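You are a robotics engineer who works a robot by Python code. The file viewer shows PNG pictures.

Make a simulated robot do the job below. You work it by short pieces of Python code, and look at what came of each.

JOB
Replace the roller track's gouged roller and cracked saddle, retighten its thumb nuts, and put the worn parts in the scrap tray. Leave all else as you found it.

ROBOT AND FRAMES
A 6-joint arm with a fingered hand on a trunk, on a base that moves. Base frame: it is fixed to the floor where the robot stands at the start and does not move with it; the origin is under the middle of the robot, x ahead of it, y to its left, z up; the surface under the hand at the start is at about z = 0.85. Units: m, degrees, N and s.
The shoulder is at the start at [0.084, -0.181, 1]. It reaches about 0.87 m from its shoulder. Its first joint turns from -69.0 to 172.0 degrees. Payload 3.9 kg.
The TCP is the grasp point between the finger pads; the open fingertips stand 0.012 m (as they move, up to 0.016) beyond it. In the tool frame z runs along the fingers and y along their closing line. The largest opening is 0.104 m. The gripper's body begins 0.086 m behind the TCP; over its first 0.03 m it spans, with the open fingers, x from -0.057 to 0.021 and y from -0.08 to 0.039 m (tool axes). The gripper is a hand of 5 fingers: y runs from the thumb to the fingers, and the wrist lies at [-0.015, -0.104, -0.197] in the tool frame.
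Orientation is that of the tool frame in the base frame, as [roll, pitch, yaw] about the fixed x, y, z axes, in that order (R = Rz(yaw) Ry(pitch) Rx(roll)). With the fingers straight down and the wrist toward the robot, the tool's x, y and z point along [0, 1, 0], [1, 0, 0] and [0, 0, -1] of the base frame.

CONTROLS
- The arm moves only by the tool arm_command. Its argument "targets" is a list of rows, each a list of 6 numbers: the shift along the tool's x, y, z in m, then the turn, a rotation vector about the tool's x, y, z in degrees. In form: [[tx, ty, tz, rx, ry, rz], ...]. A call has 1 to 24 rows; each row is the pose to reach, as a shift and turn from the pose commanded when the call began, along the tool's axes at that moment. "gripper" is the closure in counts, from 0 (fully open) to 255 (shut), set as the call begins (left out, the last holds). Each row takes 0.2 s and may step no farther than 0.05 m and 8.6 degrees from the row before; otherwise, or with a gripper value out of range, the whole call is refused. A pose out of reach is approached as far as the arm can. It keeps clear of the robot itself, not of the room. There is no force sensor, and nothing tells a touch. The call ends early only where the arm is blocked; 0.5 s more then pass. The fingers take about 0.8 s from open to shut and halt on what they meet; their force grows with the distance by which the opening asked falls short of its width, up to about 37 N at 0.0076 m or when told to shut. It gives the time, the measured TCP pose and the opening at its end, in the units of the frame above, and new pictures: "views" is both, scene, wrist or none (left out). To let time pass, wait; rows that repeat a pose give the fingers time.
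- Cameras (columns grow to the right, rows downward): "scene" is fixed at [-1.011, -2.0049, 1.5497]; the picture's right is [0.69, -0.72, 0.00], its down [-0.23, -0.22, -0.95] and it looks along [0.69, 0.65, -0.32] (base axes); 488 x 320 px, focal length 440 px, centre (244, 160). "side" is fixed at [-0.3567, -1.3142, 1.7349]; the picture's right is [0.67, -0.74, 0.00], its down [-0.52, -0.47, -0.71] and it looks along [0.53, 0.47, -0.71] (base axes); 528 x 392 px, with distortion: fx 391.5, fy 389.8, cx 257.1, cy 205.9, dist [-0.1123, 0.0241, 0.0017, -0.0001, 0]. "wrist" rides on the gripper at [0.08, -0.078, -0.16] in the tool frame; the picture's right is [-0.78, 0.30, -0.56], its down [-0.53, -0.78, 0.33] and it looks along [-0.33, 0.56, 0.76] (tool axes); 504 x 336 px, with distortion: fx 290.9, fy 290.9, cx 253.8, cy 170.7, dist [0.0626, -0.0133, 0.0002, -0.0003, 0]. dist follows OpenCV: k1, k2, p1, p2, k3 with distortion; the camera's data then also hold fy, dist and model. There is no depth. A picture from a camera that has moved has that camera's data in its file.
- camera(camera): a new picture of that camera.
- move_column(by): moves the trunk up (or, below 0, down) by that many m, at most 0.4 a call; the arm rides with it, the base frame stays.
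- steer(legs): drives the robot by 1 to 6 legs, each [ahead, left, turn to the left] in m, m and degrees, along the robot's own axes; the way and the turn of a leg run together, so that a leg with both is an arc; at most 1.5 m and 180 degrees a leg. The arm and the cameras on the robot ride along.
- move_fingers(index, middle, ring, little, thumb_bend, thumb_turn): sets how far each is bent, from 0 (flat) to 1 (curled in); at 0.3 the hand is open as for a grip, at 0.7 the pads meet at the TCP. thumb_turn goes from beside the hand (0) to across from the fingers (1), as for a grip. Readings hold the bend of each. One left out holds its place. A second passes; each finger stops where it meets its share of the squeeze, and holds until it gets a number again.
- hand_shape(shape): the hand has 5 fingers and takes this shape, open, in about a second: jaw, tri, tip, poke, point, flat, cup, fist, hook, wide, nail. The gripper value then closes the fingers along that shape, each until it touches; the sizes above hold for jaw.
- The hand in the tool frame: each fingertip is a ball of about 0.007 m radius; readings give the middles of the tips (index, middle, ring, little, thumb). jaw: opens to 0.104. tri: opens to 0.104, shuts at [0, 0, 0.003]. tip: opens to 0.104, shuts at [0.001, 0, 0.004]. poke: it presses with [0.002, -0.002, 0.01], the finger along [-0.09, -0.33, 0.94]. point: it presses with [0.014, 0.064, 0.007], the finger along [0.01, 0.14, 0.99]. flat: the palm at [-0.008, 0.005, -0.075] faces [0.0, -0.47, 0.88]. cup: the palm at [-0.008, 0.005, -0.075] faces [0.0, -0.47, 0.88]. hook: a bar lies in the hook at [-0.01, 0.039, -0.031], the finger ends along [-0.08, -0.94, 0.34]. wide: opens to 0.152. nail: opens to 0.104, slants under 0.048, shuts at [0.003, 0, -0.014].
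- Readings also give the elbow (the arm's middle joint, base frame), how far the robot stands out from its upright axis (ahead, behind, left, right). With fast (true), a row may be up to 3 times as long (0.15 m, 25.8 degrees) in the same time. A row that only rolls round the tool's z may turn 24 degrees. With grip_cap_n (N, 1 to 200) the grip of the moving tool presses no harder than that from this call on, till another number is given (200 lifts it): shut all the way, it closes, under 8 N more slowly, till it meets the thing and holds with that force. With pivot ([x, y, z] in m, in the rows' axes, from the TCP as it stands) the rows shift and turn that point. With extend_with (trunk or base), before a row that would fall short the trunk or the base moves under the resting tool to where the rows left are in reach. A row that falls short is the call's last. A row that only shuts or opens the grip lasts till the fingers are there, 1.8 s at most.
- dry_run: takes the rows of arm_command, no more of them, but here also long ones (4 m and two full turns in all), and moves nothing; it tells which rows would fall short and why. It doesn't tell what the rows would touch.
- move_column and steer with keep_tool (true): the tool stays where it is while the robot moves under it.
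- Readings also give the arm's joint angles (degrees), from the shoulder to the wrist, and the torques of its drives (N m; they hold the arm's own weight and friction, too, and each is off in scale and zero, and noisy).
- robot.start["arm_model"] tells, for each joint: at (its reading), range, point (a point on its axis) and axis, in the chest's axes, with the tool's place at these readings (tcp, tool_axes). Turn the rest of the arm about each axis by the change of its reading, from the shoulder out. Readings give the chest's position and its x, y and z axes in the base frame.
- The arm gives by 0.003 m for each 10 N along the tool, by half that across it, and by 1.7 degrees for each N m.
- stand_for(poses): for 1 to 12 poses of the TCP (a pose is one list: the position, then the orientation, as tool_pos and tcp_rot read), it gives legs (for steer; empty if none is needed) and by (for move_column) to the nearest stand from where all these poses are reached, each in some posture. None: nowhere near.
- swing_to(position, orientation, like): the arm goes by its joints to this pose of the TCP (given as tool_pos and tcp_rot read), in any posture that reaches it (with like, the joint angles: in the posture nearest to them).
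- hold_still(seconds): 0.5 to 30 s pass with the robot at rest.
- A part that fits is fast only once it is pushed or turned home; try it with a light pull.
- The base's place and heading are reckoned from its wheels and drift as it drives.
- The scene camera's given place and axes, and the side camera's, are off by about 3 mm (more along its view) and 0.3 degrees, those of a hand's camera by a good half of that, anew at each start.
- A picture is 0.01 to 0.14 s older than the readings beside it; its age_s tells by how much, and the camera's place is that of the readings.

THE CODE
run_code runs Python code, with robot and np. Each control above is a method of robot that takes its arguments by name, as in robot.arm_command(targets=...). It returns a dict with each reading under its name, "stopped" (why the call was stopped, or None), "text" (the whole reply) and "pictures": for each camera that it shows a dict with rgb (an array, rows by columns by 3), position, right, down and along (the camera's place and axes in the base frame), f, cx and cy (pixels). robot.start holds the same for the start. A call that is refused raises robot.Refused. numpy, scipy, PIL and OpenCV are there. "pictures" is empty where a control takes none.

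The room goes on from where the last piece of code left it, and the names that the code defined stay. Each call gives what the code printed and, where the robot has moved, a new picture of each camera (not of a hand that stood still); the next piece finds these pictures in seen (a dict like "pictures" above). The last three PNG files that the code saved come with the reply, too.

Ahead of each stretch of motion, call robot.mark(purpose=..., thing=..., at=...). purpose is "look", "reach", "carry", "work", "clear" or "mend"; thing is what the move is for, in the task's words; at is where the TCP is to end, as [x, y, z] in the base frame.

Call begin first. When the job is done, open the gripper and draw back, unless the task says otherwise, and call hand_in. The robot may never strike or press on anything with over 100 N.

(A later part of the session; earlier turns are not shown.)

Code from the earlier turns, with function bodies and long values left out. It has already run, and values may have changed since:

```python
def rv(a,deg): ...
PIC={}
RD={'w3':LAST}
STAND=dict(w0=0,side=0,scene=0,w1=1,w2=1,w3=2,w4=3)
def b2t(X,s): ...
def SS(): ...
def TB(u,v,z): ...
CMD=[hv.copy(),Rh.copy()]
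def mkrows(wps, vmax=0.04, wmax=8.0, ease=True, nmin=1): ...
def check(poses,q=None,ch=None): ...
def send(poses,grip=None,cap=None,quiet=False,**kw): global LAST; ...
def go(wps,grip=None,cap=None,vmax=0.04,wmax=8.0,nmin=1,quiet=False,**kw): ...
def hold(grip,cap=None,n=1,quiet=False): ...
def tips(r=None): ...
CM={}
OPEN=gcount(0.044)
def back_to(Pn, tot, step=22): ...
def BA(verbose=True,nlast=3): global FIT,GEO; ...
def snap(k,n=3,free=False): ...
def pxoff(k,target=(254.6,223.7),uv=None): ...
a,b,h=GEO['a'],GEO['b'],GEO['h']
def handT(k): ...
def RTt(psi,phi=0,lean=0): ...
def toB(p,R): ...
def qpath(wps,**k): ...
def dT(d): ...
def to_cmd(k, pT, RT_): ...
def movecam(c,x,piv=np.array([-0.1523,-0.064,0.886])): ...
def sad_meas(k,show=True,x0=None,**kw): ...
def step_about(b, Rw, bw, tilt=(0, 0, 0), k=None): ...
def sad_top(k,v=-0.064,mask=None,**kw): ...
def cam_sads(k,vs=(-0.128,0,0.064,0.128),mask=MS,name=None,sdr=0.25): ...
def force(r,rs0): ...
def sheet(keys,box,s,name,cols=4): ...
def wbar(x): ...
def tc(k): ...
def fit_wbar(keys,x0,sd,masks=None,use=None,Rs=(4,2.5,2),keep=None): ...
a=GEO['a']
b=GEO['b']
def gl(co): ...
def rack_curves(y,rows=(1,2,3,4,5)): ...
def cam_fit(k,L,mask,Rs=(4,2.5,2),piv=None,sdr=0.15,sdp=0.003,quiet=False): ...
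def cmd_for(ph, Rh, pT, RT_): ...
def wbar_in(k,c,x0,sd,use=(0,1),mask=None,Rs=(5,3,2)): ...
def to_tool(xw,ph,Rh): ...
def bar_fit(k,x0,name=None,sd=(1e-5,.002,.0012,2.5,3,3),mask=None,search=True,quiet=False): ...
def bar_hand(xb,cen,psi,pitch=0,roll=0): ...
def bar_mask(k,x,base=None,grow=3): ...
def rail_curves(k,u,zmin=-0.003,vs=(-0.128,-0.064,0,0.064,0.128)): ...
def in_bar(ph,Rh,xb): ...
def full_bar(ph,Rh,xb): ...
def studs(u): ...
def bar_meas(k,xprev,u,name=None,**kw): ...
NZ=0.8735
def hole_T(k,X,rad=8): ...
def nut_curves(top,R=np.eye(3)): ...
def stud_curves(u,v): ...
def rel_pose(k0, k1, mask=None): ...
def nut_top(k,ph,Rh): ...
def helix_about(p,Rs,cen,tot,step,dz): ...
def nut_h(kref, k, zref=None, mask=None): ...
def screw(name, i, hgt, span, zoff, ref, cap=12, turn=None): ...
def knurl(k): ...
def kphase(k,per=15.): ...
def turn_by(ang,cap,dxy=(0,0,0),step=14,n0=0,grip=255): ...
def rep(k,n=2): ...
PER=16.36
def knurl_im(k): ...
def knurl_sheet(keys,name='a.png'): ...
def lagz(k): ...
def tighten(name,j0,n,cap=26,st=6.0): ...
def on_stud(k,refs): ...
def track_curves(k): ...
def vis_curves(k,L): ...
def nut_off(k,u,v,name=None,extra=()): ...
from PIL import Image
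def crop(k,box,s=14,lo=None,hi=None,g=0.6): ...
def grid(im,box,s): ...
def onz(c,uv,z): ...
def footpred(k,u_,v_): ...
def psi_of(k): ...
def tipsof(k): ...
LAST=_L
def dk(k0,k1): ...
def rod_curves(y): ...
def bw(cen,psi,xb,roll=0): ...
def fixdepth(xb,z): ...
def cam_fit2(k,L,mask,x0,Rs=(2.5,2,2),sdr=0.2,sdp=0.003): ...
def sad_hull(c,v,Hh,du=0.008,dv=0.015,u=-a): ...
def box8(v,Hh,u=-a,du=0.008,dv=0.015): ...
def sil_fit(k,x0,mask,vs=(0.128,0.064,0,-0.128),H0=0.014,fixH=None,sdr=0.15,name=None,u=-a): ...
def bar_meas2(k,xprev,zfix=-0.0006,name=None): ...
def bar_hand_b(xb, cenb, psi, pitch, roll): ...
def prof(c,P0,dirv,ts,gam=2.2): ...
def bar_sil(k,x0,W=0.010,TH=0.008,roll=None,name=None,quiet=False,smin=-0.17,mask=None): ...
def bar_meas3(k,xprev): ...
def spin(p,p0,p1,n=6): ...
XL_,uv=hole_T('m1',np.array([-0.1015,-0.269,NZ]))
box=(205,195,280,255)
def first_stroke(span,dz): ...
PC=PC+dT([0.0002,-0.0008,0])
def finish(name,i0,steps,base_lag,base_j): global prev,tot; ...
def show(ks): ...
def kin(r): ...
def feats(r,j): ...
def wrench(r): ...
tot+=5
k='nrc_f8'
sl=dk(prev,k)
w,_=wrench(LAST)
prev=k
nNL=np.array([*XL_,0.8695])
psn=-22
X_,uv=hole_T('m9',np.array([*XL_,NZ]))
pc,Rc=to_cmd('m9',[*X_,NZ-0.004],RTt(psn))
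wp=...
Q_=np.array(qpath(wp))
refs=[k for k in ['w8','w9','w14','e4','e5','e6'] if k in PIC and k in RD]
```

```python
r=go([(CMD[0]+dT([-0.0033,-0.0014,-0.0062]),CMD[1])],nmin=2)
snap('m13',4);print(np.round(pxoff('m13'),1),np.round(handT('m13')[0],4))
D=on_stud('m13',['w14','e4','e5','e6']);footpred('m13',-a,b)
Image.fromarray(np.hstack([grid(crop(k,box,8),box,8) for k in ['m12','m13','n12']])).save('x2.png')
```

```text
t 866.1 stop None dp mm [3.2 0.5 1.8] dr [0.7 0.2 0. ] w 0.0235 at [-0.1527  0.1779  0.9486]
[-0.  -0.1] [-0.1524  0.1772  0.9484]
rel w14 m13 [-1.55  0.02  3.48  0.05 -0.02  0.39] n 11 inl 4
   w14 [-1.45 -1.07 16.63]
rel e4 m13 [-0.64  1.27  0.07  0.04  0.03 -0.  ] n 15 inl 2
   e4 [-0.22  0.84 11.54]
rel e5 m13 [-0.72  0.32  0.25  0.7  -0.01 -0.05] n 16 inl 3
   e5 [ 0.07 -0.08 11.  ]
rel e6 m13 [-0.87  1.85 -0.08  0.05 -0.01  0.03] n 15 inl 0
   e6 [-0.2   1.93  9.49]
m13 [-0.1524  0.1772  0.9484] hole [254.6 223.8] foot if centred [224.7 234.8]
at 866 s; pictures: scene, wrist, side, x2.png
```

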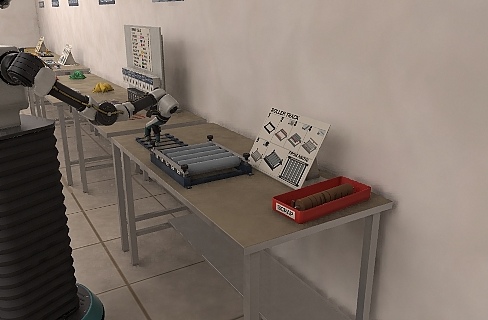

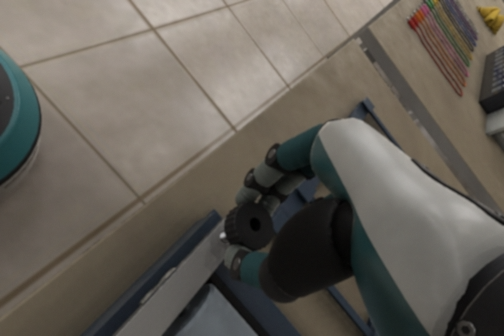

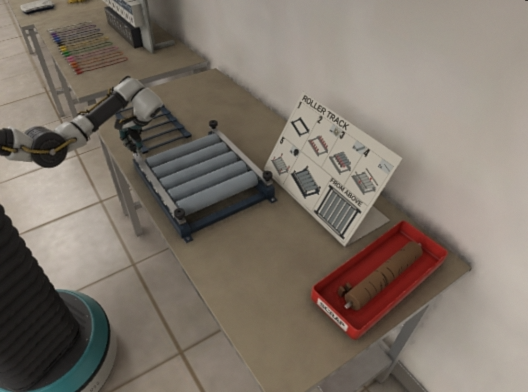

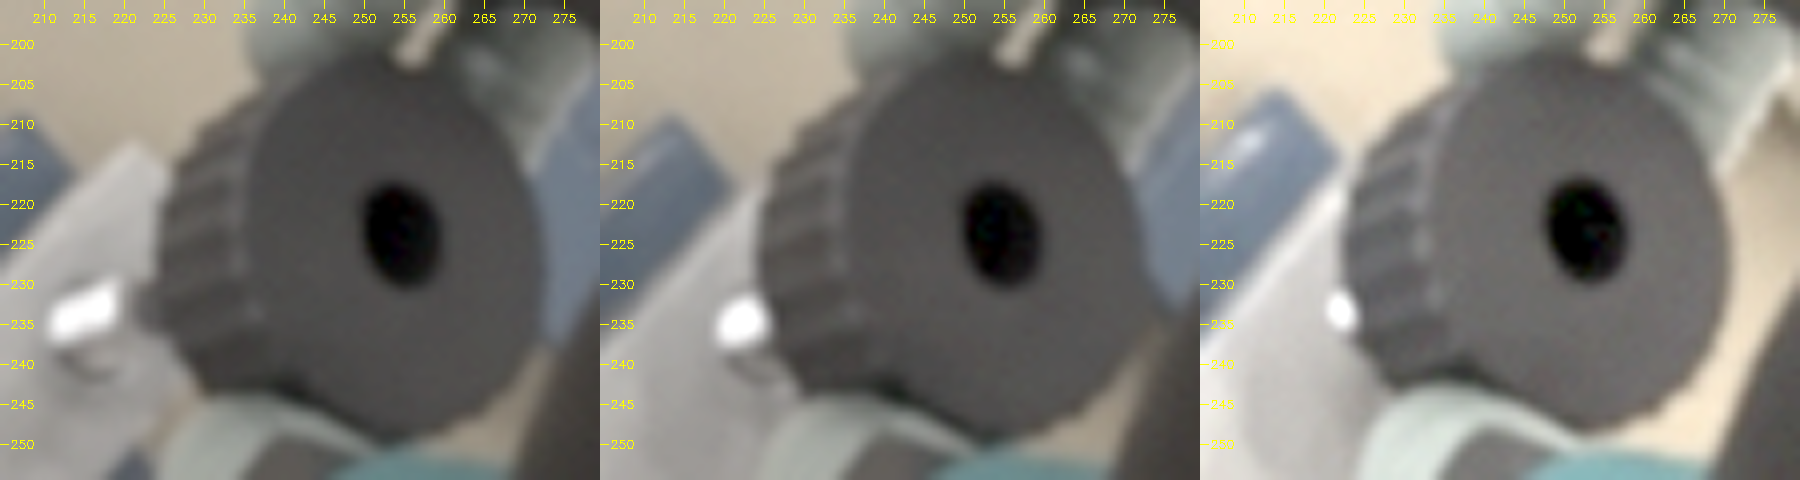

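```python
r=go([(CMD[0]+dT([0,0,-0.005]),CMD[1])],vmax=0.003)
snap('m14',2);w,_=wrench(LAST);print(np.round(pxoff('m14'),1),np.round(handT('m14')[0],4),np.round(w,2))
if handT('m14')[0][2]<0.9455 and abs(w[2])<3:
    r=go([(CMD[0]+dT([0,0,0.9362-handT('m14')[0][2]]),CMD[1])],vmax=0.004)
    snap('m15',4);print(np.round(pxoff('m15'),1),np.round(handT('m15')[0],4),np.round(wrench(LAST)[0],2),force(LAST,[RD['m13'],RD['m14']])[0]);D=on_stud('m15',['w14','e4','e5','e6'])
    print(np.round(b2t(CMD[0],SS()),4))
```

```text
t 867.1 stop None dp mm [3.6 0.9 4.7] dr [0.7 0.2 0. ] w 0.0237 at [-0.1524  0.1784  0.9465]
[-0.1  0.9] [-0.153   0.1786  0.9463] [-0.35  0.41  2.88 -0.   -0.    0.02]
at 867 s; pictures: scene, wrist, side
```

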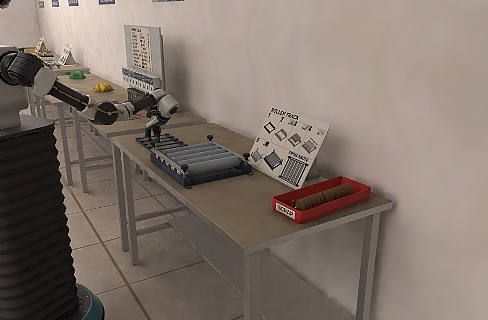

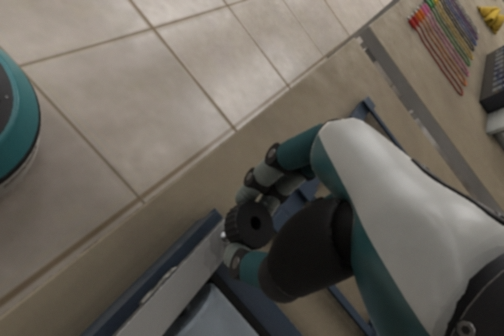

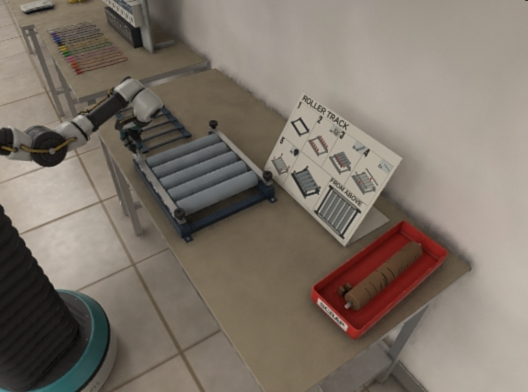

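```python
snap('m14',8);footpred('m14',-a,b);D=on_stud('m14',['w14','e4','e5','e6'])
Image.fromarray(np.vstack([np.hstack([grid(crop(k,box,10),box,10) for k in ks_]) for ks_ in (['m13','m14'],['e6','n12'])])).save('x2.png')
footpred('e6',-a,b)
```

```text
m14 [-0.153   0.1786  0.9463] hole [255.1 222.6] foot if centred [226.7 233.2]
rel w14 m14 [ 0.43 -0.9   1.29  0.41 -0.04 -0.03] n 11 inl 2
   w14 [-0.31  0.36 12.3 ]
rel e4 m14 [ 0.54 -0.08 -1.21  0.05  0.    0.05] n 15 inl 2
   e4 [0.11 1.87 8.12]
rel e5 m14 [ 0.84 -2.33 -1.12  2.27  0.04 -0.01] n 14 inl 3
   e5 [ 0.8  -0.47  7.52]
rel e6 m14 [-0.29 -0.69  0.15  0.38 -0.36 -0.  ] n 15 inl 2
   e6 [-0.48  1.75  7.58]
e6 [-0.1521  0.1774  0.9388] hole [253.3 222.9] foot if centred [229.9 231.3]
at 867 s; pictures: x2.png
```

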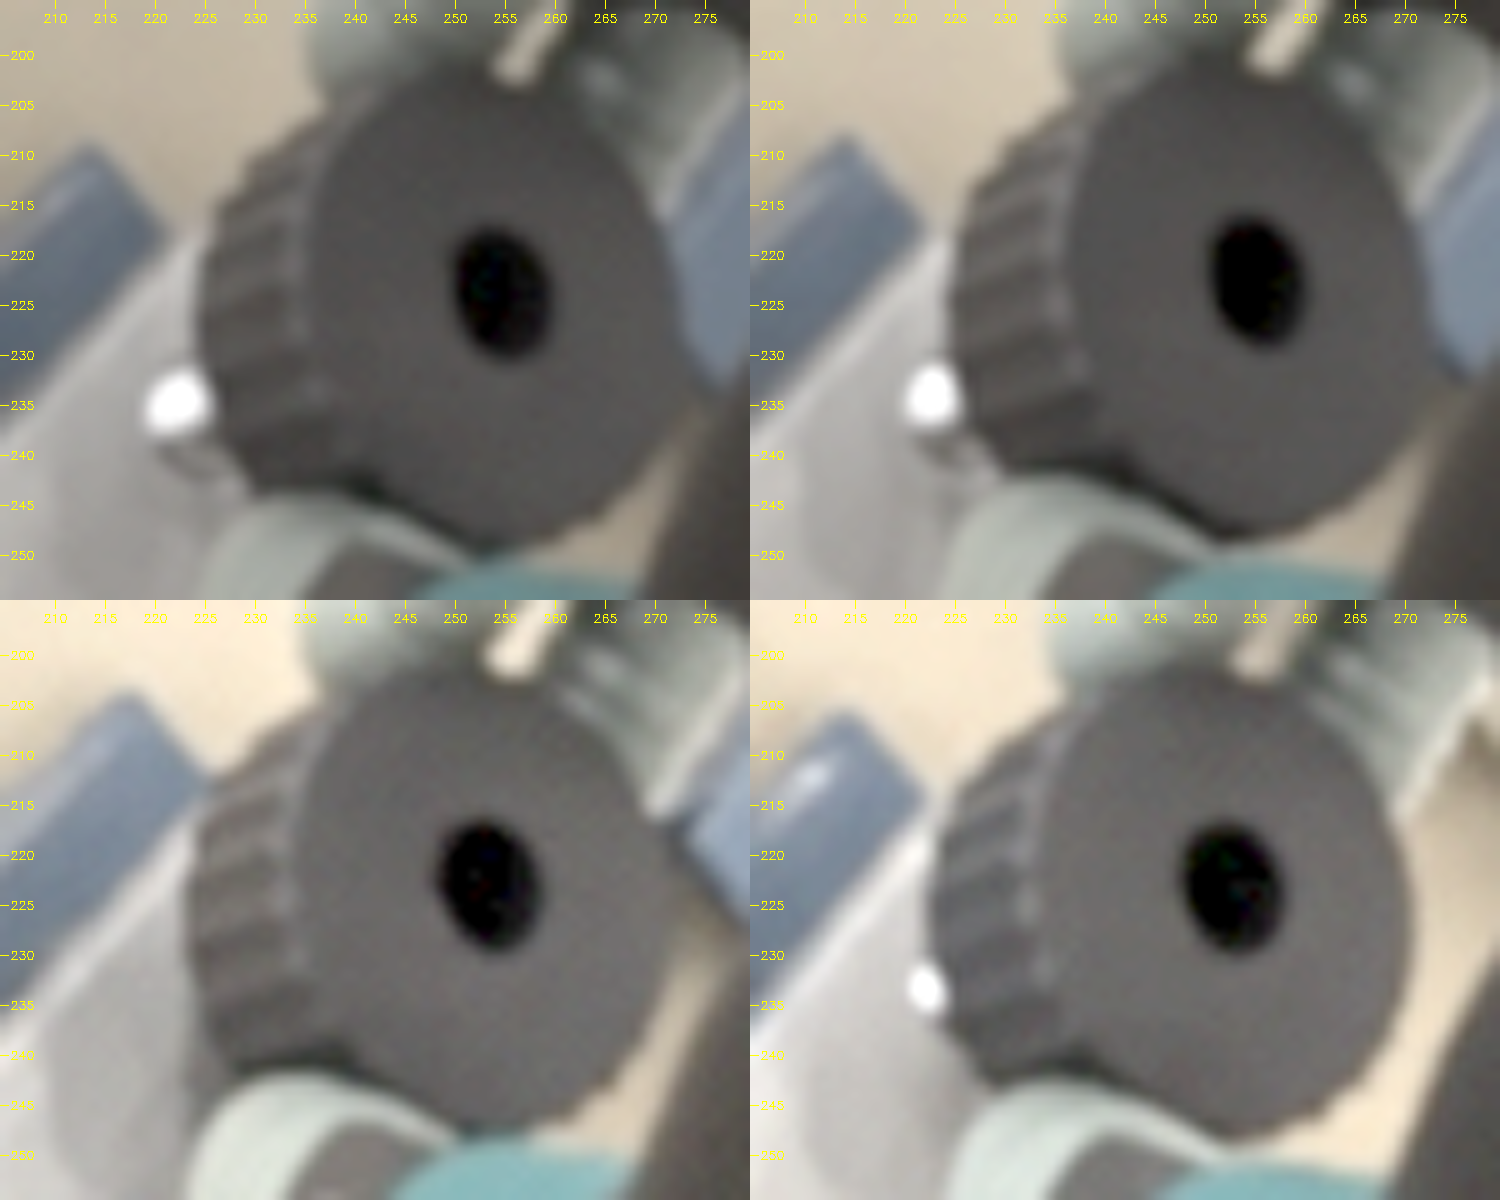

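```python
r=go([(CMD[0]+dT([0.0008,-0.0008,0.003]),CMD[1]),(CMD[0]+dT([0.0008,-0.0008,0.0]),CMD[1])],vmax=0.003)
snap('m15',6);w,_=wrench(LAST);print(np.round(pxoff('m15'),1),np.round(handT('m15')[0],4),np.round(w,2));footpred('m15',-a,b)
Image.fromarray(np.hstack([grid(crop(k,box,10),box,10) for k in ['m14','m15']])).save('x2.png')
```

```text
t 869.1 stop None dp mm [1.8 1.  3.1] dr [0.8 0.3 0. ] w 0.0245 at [-0.1534  0.1772  0.9449]
[0.7 1.1] [-0.1529  0.1768  0.9443] [ 1.69 -2.13 -0.11 -0.01 -0.01  0.04]
m15 [-0.1529  0.1768  0.9443] hole [254.2 221.6] foot if centred [227.1 232. ]
at 869 s; pictures: scene, wrist, side, x2.png
```

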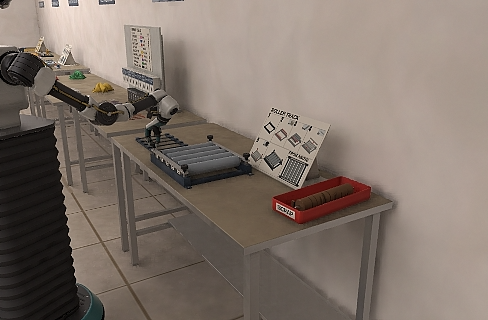

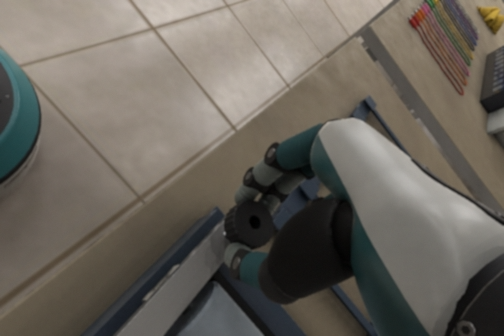

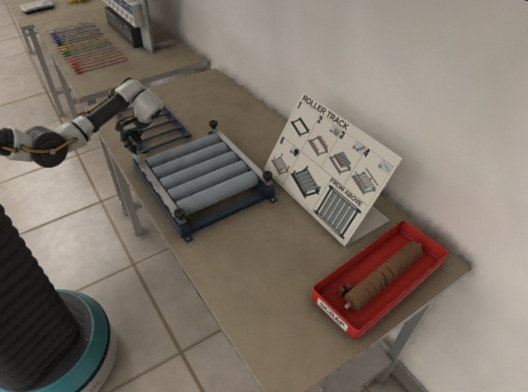

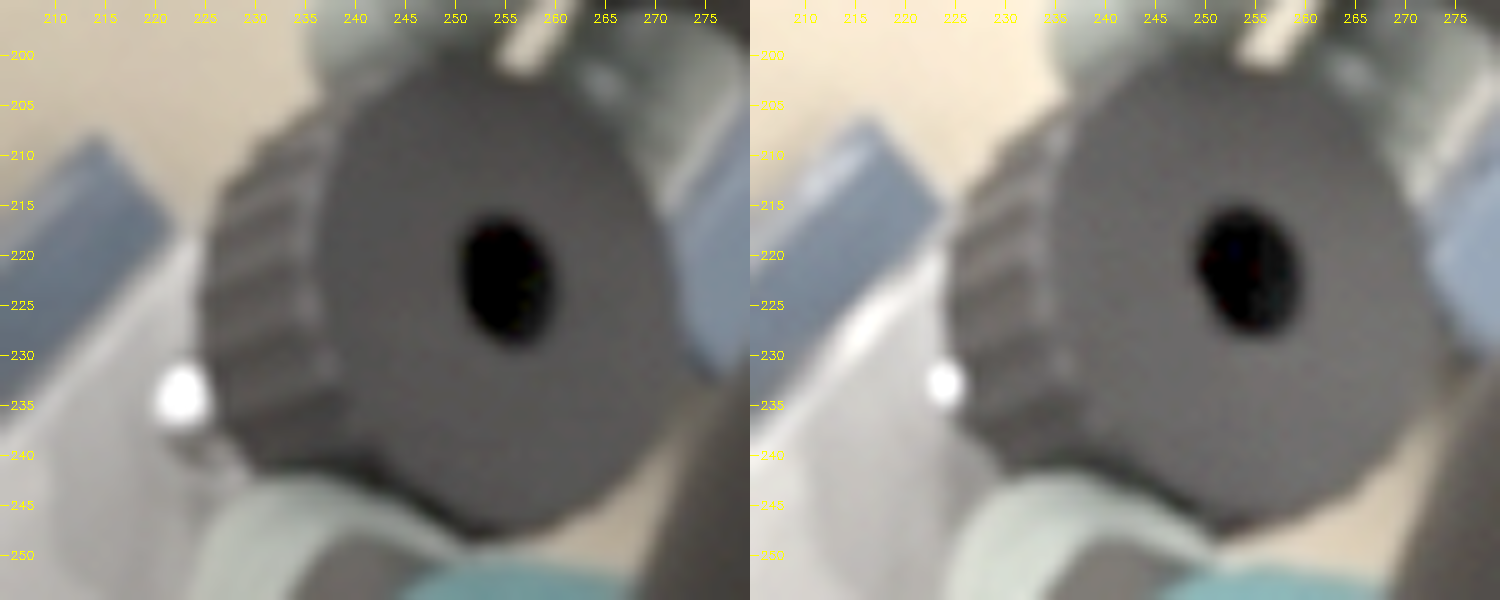

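```python
r=go([(CMD[0]+dT([-0.0003,0.0009,-0.0075]),CMD[1])],vmax=0.004)
snap('m16',4);w,_=wrench(LAST);print(np.round(pxoff('m16'),1),np.round(handT('m16')[0],4),np.round(w,2),np.round(b2t(CMD[0],SS()),4));D=on_stud('m16',['w14','e4','e5','e6'])
PC=np.r_[TB(-0.1535,0.1775,0)[:2],CMD[0][2]]
for sp in (180,185,190): print(sp,check(first_stroke(sp,-0.0012)))
for k in ['w6','w10','w12','w14','e4','e5']:
    if k in CM: print(k,np.round(b2t(CM[k][0],FIT['S'][STAND[k]]),4),np.round(handT(k)[0],4),np.round(pxoff(k),1))
```

```text
t 870.0 stop None dp mm [ 3.2 -0.4  2.4] dr [0.8 0.2 0. ] w 0.0243 at [-0.1519  0.1772  0.9367]
[0.2 1.2] [-0.1514  0.1771  0.9369] [ 3.14 -1.01  0.94 -0.   -0.01  0.05] [-0.1551  0.1766  0.9343]
rel w14 m16 [-1.25  0.01  0.71 -0.06  0.36  0.03] n 11 inl 5
   w14 [-0.76 -0.12  2.36]
rel e4 m16 [-2.13 -0.69  3.13  0.04 -0.05  0.14] n 15 inl 4
   e4 [-1.35 -0.17  3.09]
rel e5 m16 [-1.99 -1.04  2.66  0.05  0.5   0.11] n 16 inl 2
   e5 [-0.8  -0.45  1.91]
rel e6 m16 [-0.92  1.57 -1.86 -0.35  0.07  0.14] n 15 inl 4
   e6 [ 0.13  2.63 -3.8 ]
180 {'margin': 13.8, 'elbow': -0.014, 'err': 0.0, 'q': [42.0, -9.0, 48.0, -43.0, -97.0, 100.0]}
185 {'margin': 13.7, 'elbow': -0.014, 'err': 0.0, 'q': [44.0, -9.0, 44.0, -42.0, -99.0, 105.0]}
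190 {'margin': 13.7, 'elbow': -0.013, 'err': 0.0, 'q': [46.0, -9.0, 39.0, -40.0, -100.0, 111.0]}
w12 [-0.1527  0.1781  0.9331] [-0.153   0.1776  0.9325] [-0.4  1.5]
w14 [-0.1523  0.1777  0.9369] [-0.1525  0.178   0.9353] [-0.1  0.2]
e4 [-0.1523  0.1777  0.9375] [-0.152   0.1775  0.9369] [0.8 0.3]
e5 [-0.1523  0.1777  0.9393] [-0.1527  0.1779  0.9377] [ 0.6 -0.3]
at 870 s; pictures: scene, wrist, side
```

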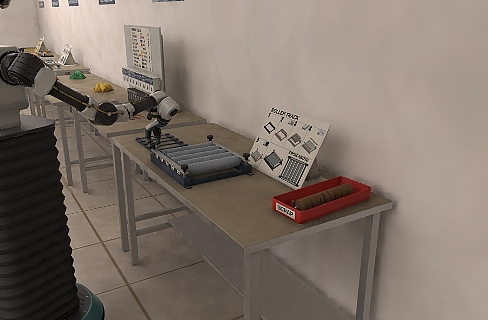

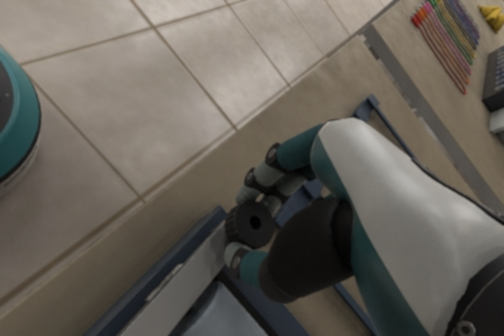

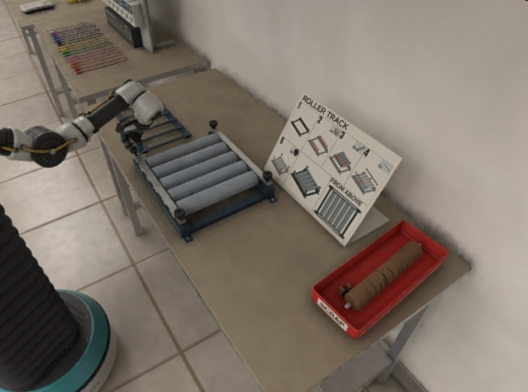

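```python
PC=np.r_[TB(-0.1528,0.1777,0)[:2],CMD[0][2]];SPAN=185
robot.mark(purpose='work',thing='near left thumb nut',at=[float(PC[0]),float(PC[1]),0.9335])
r=send(first_stroke(SPAN,-0.0012),fast=True)
rep('nlc_t0');print(np.round(handT('nlc_t0')[0],4),np.round(wrench(LAST)[0],2))
z=screw('nlc',1,0.0034,SPAN,0.0,'nlc_t0');print(np.round(handT('nlc_u1')[0],4),np.round(handT('nlc_t1')[0],4),np.round(wrench(LAST)[0],2))
```

```text
t 873.5 stop None dp mm [ 1.4 -0.4  3.7] dr [ 0.3  0.2 -0.1] w 0.0235 at [-0.1513  0.1777  0.9368]
nlc_t0 873.5 off [-0.3 -0.1] knurl (-2.8, 1.31) J7 [-0.66, 0.31, 0.12] lag [ 0.3  0.2 -0.1] w 0.0235 [[8.6, 16.9, 4.3], [-9.5, 19.1, 3.7], [-0.1, -20.4, 2.7]]
[-0.1509  0.1764  0.936 ] [ 1.76 -1.5   2.92  0.   -0.    0.08]
rel nlc_t0 nlc_t1 [-0.31 -0.66  0.47  0.14  0.37  0.35] n 64 inl 30
1 881.8 start [ 3.4 -1.5] end [ 1.5 -2.1] height (np.float64(-0.22), 0.01) J [6.31, -0.64, 1.05, 0.25] w 0.0245 [[8.6, 17.7, 3.7], [-9.3, 16.3, 4.3], [-1.3, -21.7, 2.6]] dp [ 0.9 -1.2  2.8]
[-0.1509  0.1785  0.9383] [-0.1509  0.1762  0.9379] [ 4.68 -4.1   1.4  -0.   -0.    0.13]
at 882 s; pictures: scene, wrist, side
```

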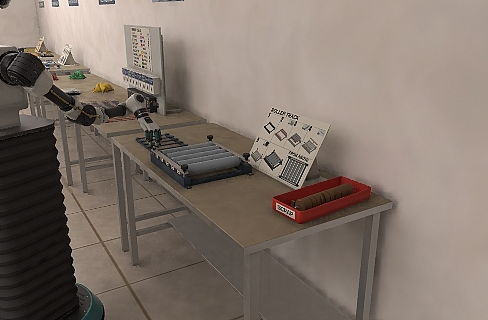

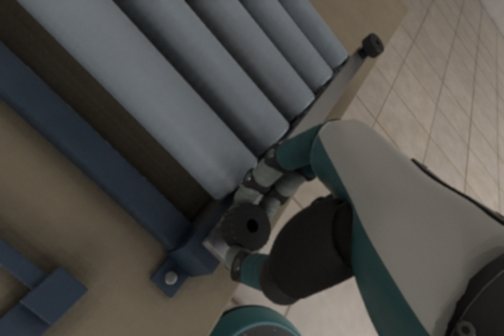

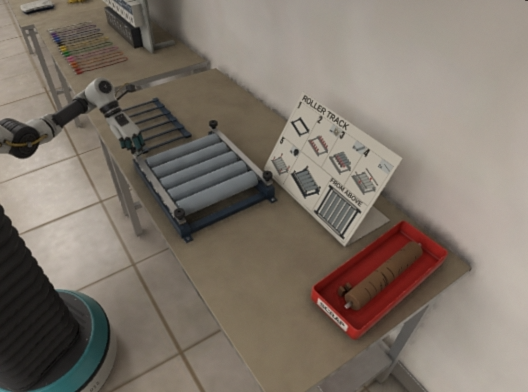

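```python
PC=PC+dT([-0.0013,-0.0013,0])
for i,hg in ((2,0.0028),(3,0.0022)):
    z=screw('nlc',i,hg,SPAN,-0.0015,'nlc_t0');print(np.round(handT('nlc_u%d'%i)[0],4),np.round(handT('nlc_t%d'%i)[0],4),np.round(wrench(LAST)[0],2),nut_h('w6','nlc_t%d'%i))
```

```text
rel nlc_t0 nlc_t2 [-0.04 -0.34  0.92  0.09  0.26  0.08] n 61 inl 30
2 890.2 start [-0.2 -0.9] end [ 0.9 -1.3] height (np.float64(-1.37), 0.23) J [5.44, -1.12, -0.62, -0.06] w 0.0243 [[9.7, 16.6, 4.4], [-8.9, 17.8, 4.4], [1.5, -22.2, 3.3]] dp [1.6 0.7 1.7]
rel w6 nlc_t2 [-1.6  -0.29  0.17  0.47 -0.23  0.05] n 64 inl 7
[-0.1534  0.1776  0.936 ] [-0.1511  0.1765  0.9356] [-2.42 -0.5   0.09 -0.01  0.   -0.01] (np.float64(2.89), 0.02)
rel nlc_t0 nlc_t3 [ 0.12 -1.08  0.31  0.21  0.22  0.15] n 62 inl 35
3 898.0 start [-0.2 -0.8] end [ 0.6 -0.4] height (np.float64(-1.42), 0.24) J [5.57, -0.96, -0.37, 0.02] w 0.0244 [[8.9, 18.2, 3.7], [-8.7, 17.3, 4.5], [1.3, -21.3, 2.9]] dp [2.6 0.7 2.2]
rel w6 nlc_t3 [-0.76 -0.61 -0.34  0.09 -0.06  0.54] n 62 inl 8
[-0.1535  0.1772  0.9354] [-0.1515  0.1778  0.9357] [-1.4  -1.71  0.18 -0.01  0.    0.06] (np.float64(1.87), 0.47)
at 898 s; pictures: scene, wrist, side
```

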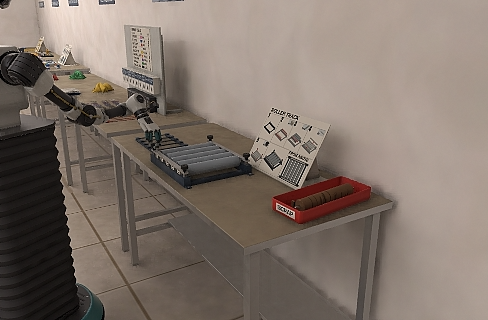

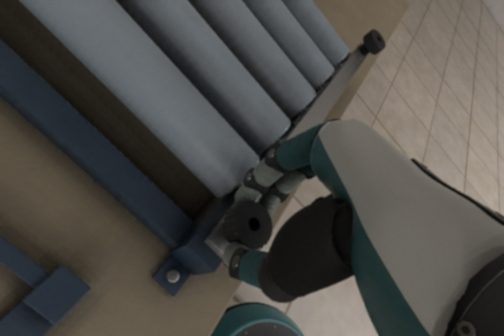

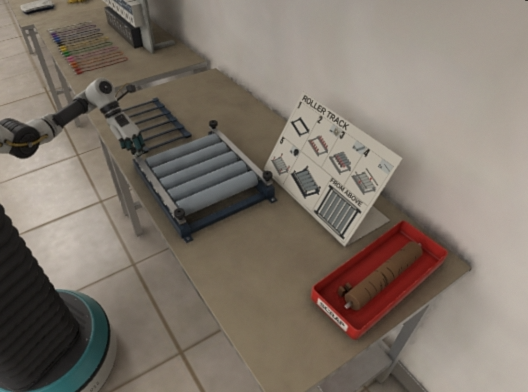

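```python
robot.mark(purpose='work',thing='near left thumb nut',at=[float(PC[0]),float(PC[1]),float(h-0.004)])
screw('nlc',4,0.0015,SPAN,-0.0015,'nlc_t0')
print(wrench(LAST)[0], LAST['tool_pos'], CMD[0])
```

```text
rel nlc_t0 nlc_t4 [ 0.65  0.16 -0.21  0.14  0.26  0.15] n 61 inl 33
4 905.9 start [-0.1 -0.3] end [0.1 0.1] height (np.float64(-2.18), 0.0) J [5.57, -0.95, -0.7, -0.03] w 0.0242 [[9.8, 17.9, 4.5], [-8.2, 17.9, 3.5], [0.7, -21.1, 3.4]] dp [2.  0.1 2.6]
[-2.5866 -1.0114 -0.0985  0.006  -0.0029  0.0651] [0.1641, -0.2989, 0.9351] [ 0.1621 -0.299   0.9325]
at 906 s; pictures: scene, wrist, side
```

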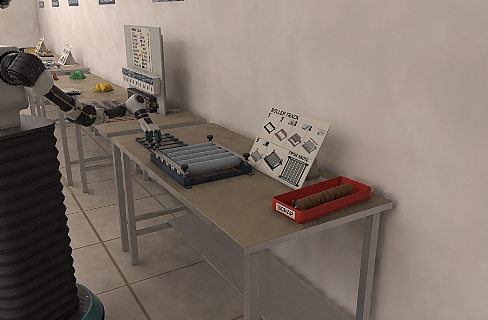

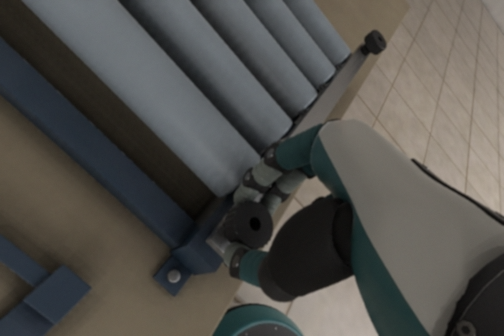

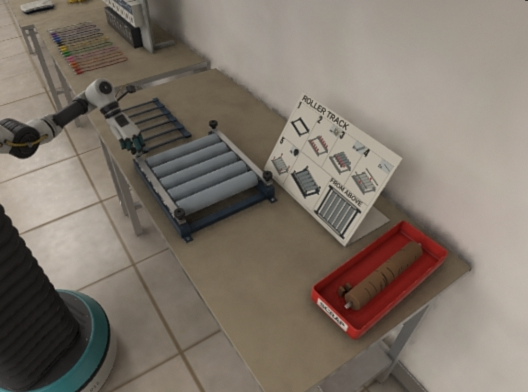

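```python
for k in ['nrc_t2','nrc_u3','nrc_t3','nrc_u4','nrc_t4','nrc_u5','nrc_f0','nrc_f1','nrc_f2','nrc_f3','nrc_f4','nrc_f5','nrc_f6','nrc_f7','nrc_f8','nrc_o','nlc_t0','nlc_u1','nlc_t1','nlc_u2','nlc_t2','nlc_u3','nlc_t3','nlc_u4','nlc_t4']:
    r=RD[k];print(k,'psi',psi_of(k),'cmdz',round(CM[k][0][2],4),'z',r['tool_pos'][2],'camz',round(handT(k)[0][2],4),'dp',np.round((r['tool_pos']-CM[k][0])*1e3,1),'off',np.round(pxoff(k),1),'W',np.round(wrench(r)[0],2),'lag',lagz(k))
```

```text
nrc_t2 psi -120.0 cmdz 0.9352 z 0.9362 camz 0.9359 dp [-1.2 -0.5  1. ] off [0.3 0.5] W [-1.07 -3.54 -0.07 -0.01  0.01  0.07] lag -0.16
nrc_u3 psi 85.0 cmdz 0.9355 z 0.9344 camz 0.935 dp [ 0.8  0.  -1.1] off [ 1.1 -0.8] W [-0.2   0.02  0.18  0.01  0.    0.04] lag -0.24
nrc_t3 psi -120.0 cmdz 0.9345 z 0.9352 camz 0.9342 dp [-0.4  1.6  0.7] off [0.5 1. ] W [ 0.19 -2.02  0.92 -0.   -0.   -0.08] lag -0.16
nrc_u4 psi 85.0 cmdz 0.9348 z 0.9345 camz 0.9344 dp [ 2.3  1.4 -0.3] off [ 1.7 -2.2] W [ 0.36  0.12  0.54 -0.   -0.    0.07] lag -0.01
nrc_t4 psi -120.0 cmdz 0.9338 z 0.9324 camz 0.9329 dp [-1.2  0.2 -1.4] off [0.2 0.1] W [-1.29 -3.   -1.64 -0.   -0.    0.04] lag -0.16
nrc_u5 psi 45.0 cmdz 0.9337 z 0.9322 camz 0.9327 dp [ 0.2  1.5 -1.5] off [-0.7 -0.1] W [-0.64 -1.44 -0.59 -0.    0.01  0.  ] lag -0.15
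nrc_f0 psi -21.0 cmdz 0.9335 z 0.932 camz 0.9323 dp [ 1.1 -0.1 -1.5] off [-1.4 -0.1] W [ 0.99  1.22 -0.39  0.   -0.   -0.  ] lag -0.19
nrc_f1 psi -46.0 cmdz 0.9334 z 0.932 camz 0.9327 dp [ 0.9 -0.3 -1.4] off [-1.7  0.2] W [-0.12 -3.74 -2.14  0.01  0.    0.12] lag 0.03
nrc_f2 psi -62.0 cmdz 0.9333 z 0.9318 camz 0.932 dp [ 2.  -0.1 -1.5] off [-1.8  0.4] W [-1.22 -1.28 -0.91 -0.   -0.    0.18] lag 0.16
nrc_f3 psi -74.0 cmdz 0.9333 z 0.9318 camz 0.9323 dp [ 3.   0.2 -1.5] off [-2.1  0.7] W [-3.92 -2.96 -0.72  0.01  0.    0.25] lag 0.23
nrc_f4 psi -81.0 cmdz 0.9333 z 0.9317 camz 0.9318 dp [ 3.8  0.1 -1.6] off [-1.5  0.8] W [-4.37 -2.36  0.57 -0.    0.    0.31] lag 0.67
nrc_f5 psi -89.0 cmdz 0.9332 z 0.9322 camz 0.9323 dp [ 4.4 -0.7 -1. ] off [-1.5  0.7] W [-6.72 -0.75 -0.85 -0.   -0.    0.34] lag 0.63
nrc_f6 psi -97.0 cmdz 0.9332 z 0.9322 camz 0.9322 dp [ 4.  -0.7 -1. ] off [-1.3  0.7] W [-6.86 -0.39 -0.99 -0.   -0.    0.38] lag 0.5
nrc_f7 psi -103.0 cmdz 0.9332 z 0.9322 camz 0.9322 dp [ 3.9 -0.7 -1. ] off [-1.2  0.7] W [-5.33 -1.39 -0.68 -0.    0.    0.46] lag 1.1
nrc_f8 psi -108.0 cmdz 0.9332 z 0.9325 camz 0.9322 dp [ 3.   0.4 -0.7] off [-1.1  0.8] W [-6.49 -1.2  -0.76  0.    0.    0.5 ] lag 1.09
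nrc_o psi -109.0 cmdz 0.9332 z 0.9318 camz 0.9321 dp [ 2.6  2.1 -1.4] off [1.5 1. ] W [ 0.2   0.43  0.28  0.01 -0.   -0.04] lag 0.06
nlc_t0 psi -75.0 cmdz 0.9331 z 0.9368 camz 0.936 dp [ 1.4 -0.4  3.7] off [-0.3 -0.1] W [ 1.76 -1.5   2.92  0.   -0.    0.08] lag -0.17
nlc_u1 psi 110.0 cmdz 0.9369 z 0.9392 camz 0.9383 dp [3.  1.  2.3] off [ 3.4 -1.5] W [-0.3   0.16 -0.1   0.    0.01 -0.01] lag -0.17
nlc_t1 psi -75.0 cmdz 0.9359 z 0.9387 camz 0.9379 dp [ 0.9 -1.2  2.8] off [ 1.5 -2.1] W [ 4.68 -4.1   1.4  -0.   -0.    0.13] lag -0.19
nlc_u2 psi 110.0 cmdz 0.9348 z 0.9359 camz 0.936 dp [1.  2.5 1.1] off [-0.2 -0.9] W [ 0.15  0.02 -0.05  0.   -0.   -0.03] lag 0.1
nlc_t2 psi -75.0 cmdz 0.9338 z 0.9355 camz 0.9356 dp [1.6 0.7 1.7] off [ 0.9 -1.3] W [-2.42 -0.5   0.09 -0.01  0.   -0.01] lag -0.42
nlc_u3 psi 110.0 cmdz 0.9342 z 0.9362 camz 0.9354 dp [1.1 1.3 2. ] off [-0.2 -0.8] W [ 0.57  0.46 -0.9  -0.   -0.    0.01] lag 0.1
nlc_t3 psi -75.0 cmdz 0.9332 z 0.9354 camz 0.9357 dp [2.6 0.7 2.2] off [ 0.6 -0.4] W [-1.4  -1.71  0.18 -0.01  0.    0.06] lag -0.44
nlc_u4 psi 110.0 cmdz 0.9335 z 0.935 camz 0.9349 dp [2.  0.9 1.5] off [-0.1 -0.3] W [ 0.57  0.04 -0.13  0.01 -0.    0.03] lag -0.02
nlc_t4 psi -75.0 cmdz 0.9325 z 0.9351 camz 0.9348 dp [2.  0.1 2.6] off [0.1 0.1] W [-2.59 -1.01 -0.1   0.01 -0.    0.07] lag -0.26
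at 906 s; pictures: none, as the robot has not moved
```

```python
screw('nlc',5,0.0009,130,-0.0027,'nlc_t0')
print(wrench(LAST)[0], LAST['tool_pos'], CMD[0],lagz('nlc_t5'),handT('nlc_t5')[0], handT('nlc_u5')[0])
```

```text
rel nlc_t0 nlc_t5 [-0.18 -0.85  0.18  0.27  0.08  0.48] n 60 inl 29
5 913.1 start [-1.2  2.1] end [-0.9  0.8] height (np.float64(-2.18), 0.11) J [5.09, -0.86, -0.94, -0.09] w 0.0239 [[10.3, 17.7, 3.6], [-9.4, 19.1, 3.4], [0.5, -20.4, 2.7]] dp [2.5 0.8 1.3]
[-3.5768 -0.4773  0.4666  0.0096 -0.0074  0.0446] [0.1646, -0.2982, 0.9322] [ 0.1621 -0.299   0.9309] -0.31 [-0.1508  0.1775  0.9324] [-0.1525  0.177   0.9323]
at 913 s; pictures: scene, wrist, side
```

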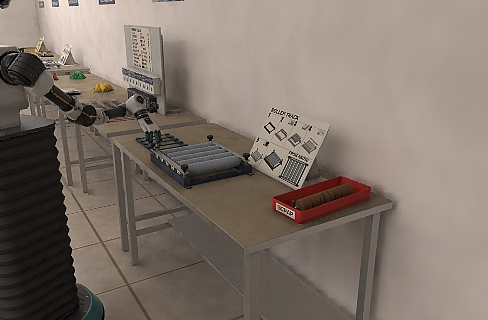

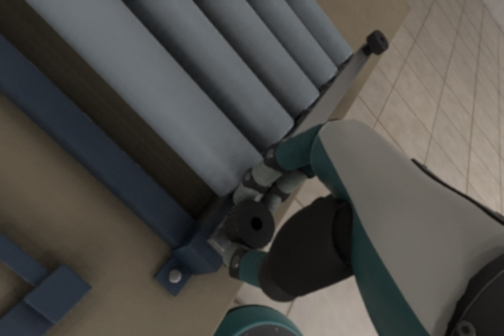

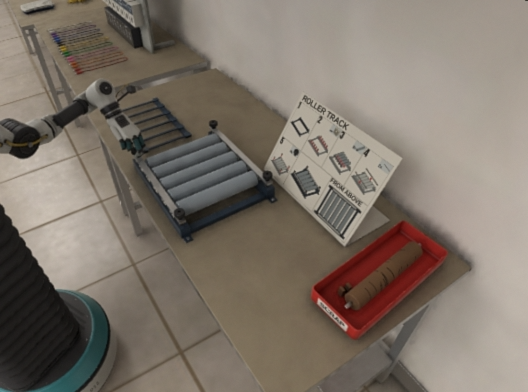

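```python
back_to(np.r_[PC[:2],0.9312],135);snap('nlc_u6',1,True);print('start',np.round(pxoff('nlc_u6'),1),LAST['tool_pos'])
turn_by(-62,26,step=8.3,n0=1);tot=1055+62;rep('nlc_f0');prev='nlc_f0'
print(tot,psi_of(prev),lagz(prev),np.round(wrench(LAST)[0],2),LAST['tool_pos'])
```

```text
start [-0.9  1.6] [0.1637, -0.2987, 0.9318]
nlc_f0 919.2 off [-0.8  1.1] knurl (-4.7, 1.15) J7 [-1.23, 0.88, 0.09] lag [ 0.5 -0.2  0. ] w 0.0215 [[9.8, 17.3, 4.3], [-8.9, 18.2, 2.9], [0.5, -19.9, 3.6]]
1117 -2.0 -0.08 [-0.07  1.07 -0.04 -0.01 -0.    0.06] [0.1649, -0.2975, 0.9334]
at 919 s; pictures: scene, wrist, side
```

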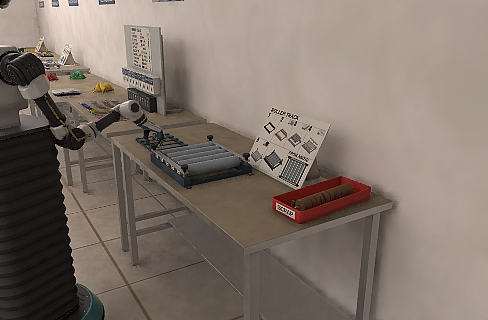

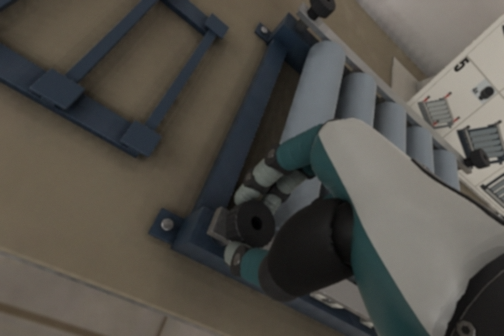

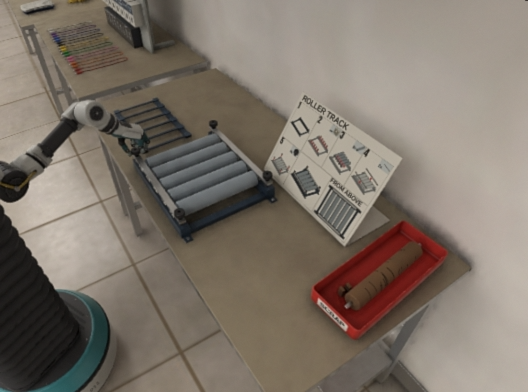

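```python
def fstep(i,st,dz=0.0):
    global tot,prev
    o_=pxoff(prev);dxy=CMD[1]@np.array([np.clip(o_[0]+0.3,-1.5,1.5)*0.7e-3,0,0])+np.array([0,0,dz])
    turn_by(-st,26,dxy=dxy,step=8.3);tot+=st;k='nlc_f%d'%i;rep(k)
    w=wrench(LAST)[0];print('  tot',tot,'psi',psi_of(k),'lag',lagz(k),'slip',dk(prev,k),'W',np.round(w,2),'z',LAST['tool_pos'][2]);prev=k
    return w[5]
fstep(1,24,-0.0004)
```

```text
nlc_f1 920.5 off [-0.8  0.9] knurl (7.6, 1.05) J7 [-1.83, -0.03, 0.11] lag [ 0.6 -0.2  0.1] w 0.0215 [[9.8, 17.3, 4.3], [-8.9, 18.2, 2.9], [0.5, -19.9, 3.6]]
  tot 1141 psi -26.0 lag 0.02 slip -4.1 W [-2.74  0.25 -0.85 -0.01 -0.    0.21] z 0.9334
at 921 s; pictures: scene, wrist, side
```

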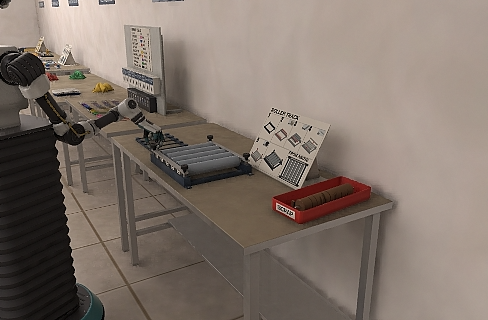

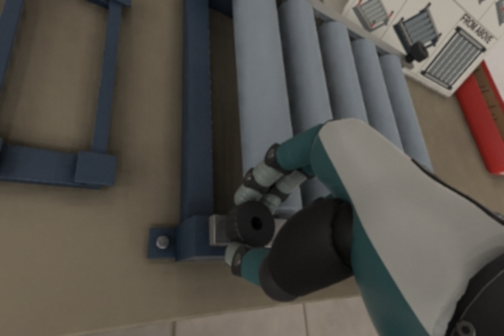

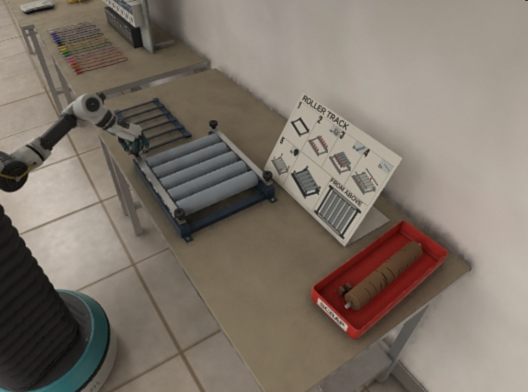

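```python
m=fstep(2,16)
if m<0.40: m=fstep(3,8)
```

```text
nlc_f2 921.5 off [-1.3  0.9] knurl (4.8, 0.95) J7 [-2.1, -0.68, 0.01] lag [ 0.6 -0.2  0.3] w 0.0213 [[9.1, 17.0, 4.0], [-8.9, 18.2, 2.9], [-1.3, -19.8, 2.8]]
  tot 1157 psi -42.0 lag 0.34 slip -2.8 W [-4.93  1.31 -1.24 -0.01  0.    0.16] z 0.9338
nlc_f3 922.2 off [-1.7  1. ] knurl (3.4, 0.78) J7 [-1.97, -1.02, 0.1] lag [ 0.5 -0.2  0.3] w 0.0214 [[9.1, 17.0, 4.0], [-8.9, 18.2, 2.9], [-0.9, -19.4, 3.1]]
  tot 1165 psi -50.0 lag 0.3 slip -1.4 W [-5.26  1.35 -1.6   0.    0.02  0.28] z 0.9337
at 922 s; pictures: scene, wrist, side
```

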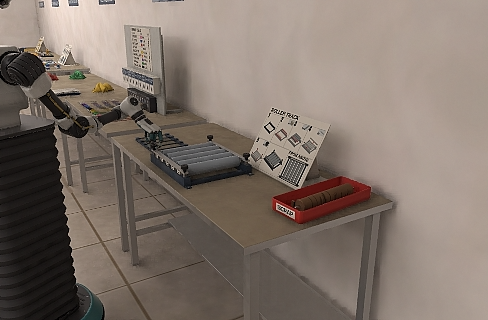

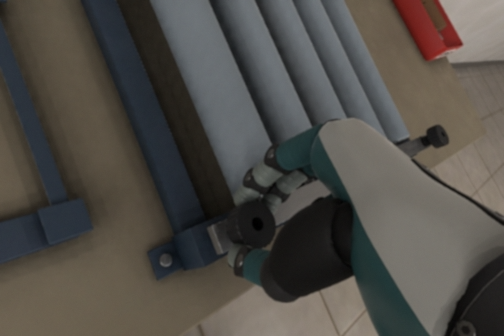

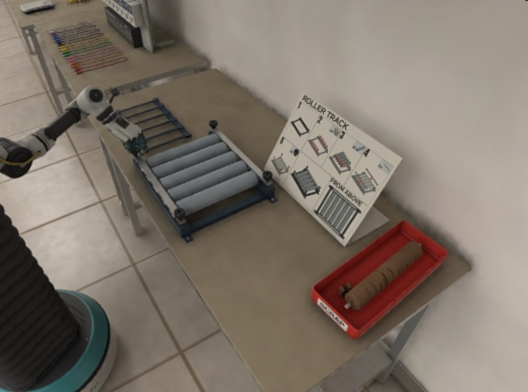

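```python
print([l for l in LAST['text'].split('\n') if 'allow' in l])
m=fstep(4,8)
if m<0.44: m=fstep(5,8)
print([l for l in LAST['text'].split('\n') if 'allow' in l or 'joint angles' in l])
```

```text
["joints allow a turn about the tool's z of: [50.0, -170.0]"]
nlc_f4 923.0 off [-1.2  0.9] knurl (2.7, 1.06) J7 [-2.07, -1.81, 0.03] lag [ 0.5 -0.5  0.6] w 0.0214 [[9.1, 17.0, 4.0], [-8.9, 18.2, 2.9], [-1.1, -20.4, 3.2]]
  tot 1173 psi -57.0 lag 0.6 slip -0.7 W [-8.    2.08 -1.79 -0.01  0.01  0.31] z 0.9338
nlc_f5 924.0 off [-1.3  0.9] knurl (1.1, 0.88) J7 [-1.84, -2.02, 0.13] lag [ 0.3 -0.3  0.7] w 0.0213 [[9.1, 17.0, 4.0], [-8.9, 18.2, 2.9], [-0.9, -20.2, 1.8]]
  tot 1181 psi -65.0 lag 0.66 slip -1.6 W [-7.45  3.8   0.06 -0.01  0.    0.41] z 0.9335
['joint angles: [39.1, -9.2, 0.0, 52.2, -43.9, -95.0, 95.0]', "joints allow a turn about the tool's z of: [30.0, -190.0]"]
at 924 s; pictures: scene, wrist, side
```

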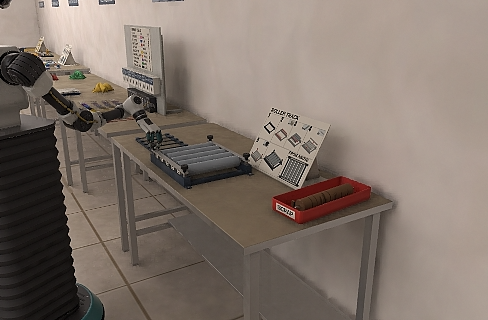

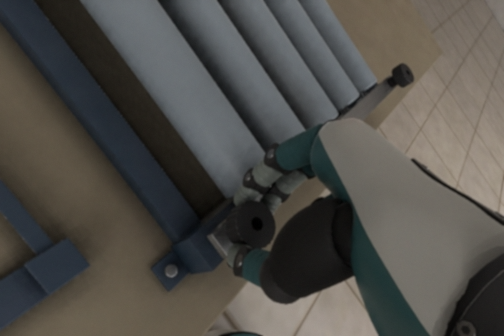

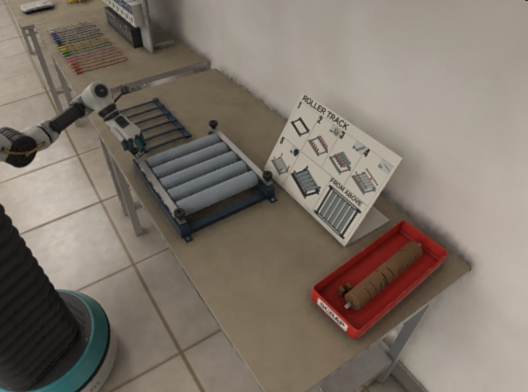

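```python
m=fstep(6,8)
print([l for l in LAST['text'].split('\n') if 'allow' in l or 'joint angles' in l])
```

```text
nlc_f6 924.9 off [1.6 0.4] knurl (-3.5, 1.37) J7 [-1.55, -0.99, 0.27] lag [ 0.3 -0.4  0.2] w 0.0207 [[8.8, 17.2, 3.9], [-10.4, 15.2, 2.5], [1.0, -20.9, 3.6]]
  tot 1189 psi -74.0 lag 0.22 slip -4.6 W [-2.13  3.14  0.67  0.   -0.    0.36] z 0.9316
['joint angles: [42.2, -9.0, 0.0, 46.7, -42.3, -98.4, 103.6]', "joints allow a turn about the tool's z of: [20.0, -200.0]"]
at 925 s; pictures: scene, wrist, side
```

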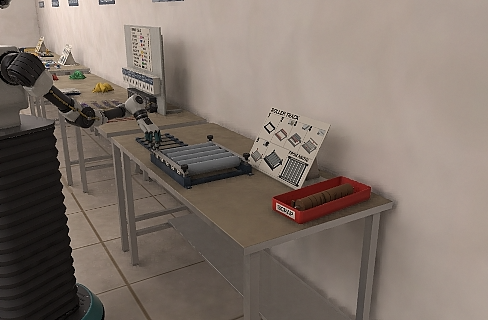

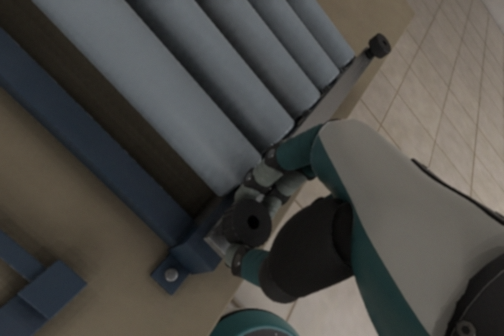

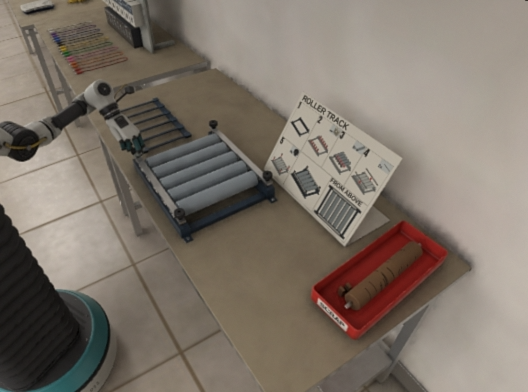

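```python
m=fstep(7,7,0.0003)
print([l for l in LAST['text'].split('\n') if 'allow' in l or 'joint angles' in l])
```

```text
nlc_f7 925.7 off [1.8 0.4] knurl (5.8, 1.33) J7 [-1.68, -0.71, 0.45] lag [ 0.4 -0.1  0.7] w 0.0207 [[8.8, 17.2, 3.9], [-8.8, 15.2, 2.1], [-2.3, -19.9, 3.2]]
  tot 1196 psi -80.0 lag 0.67 slip -7.1 W [-0.07  2.62 -0.22  0.    0.    0.48] z 0.9314
['joint angles: [45.7, -8.7, 0.0, 40.7, -40.2, -100.6, 110.7]', "joints allow a turn about the tool's z of: [10.0, -200.0]"]
at 926 s; pictures: scene, wrist, side
```

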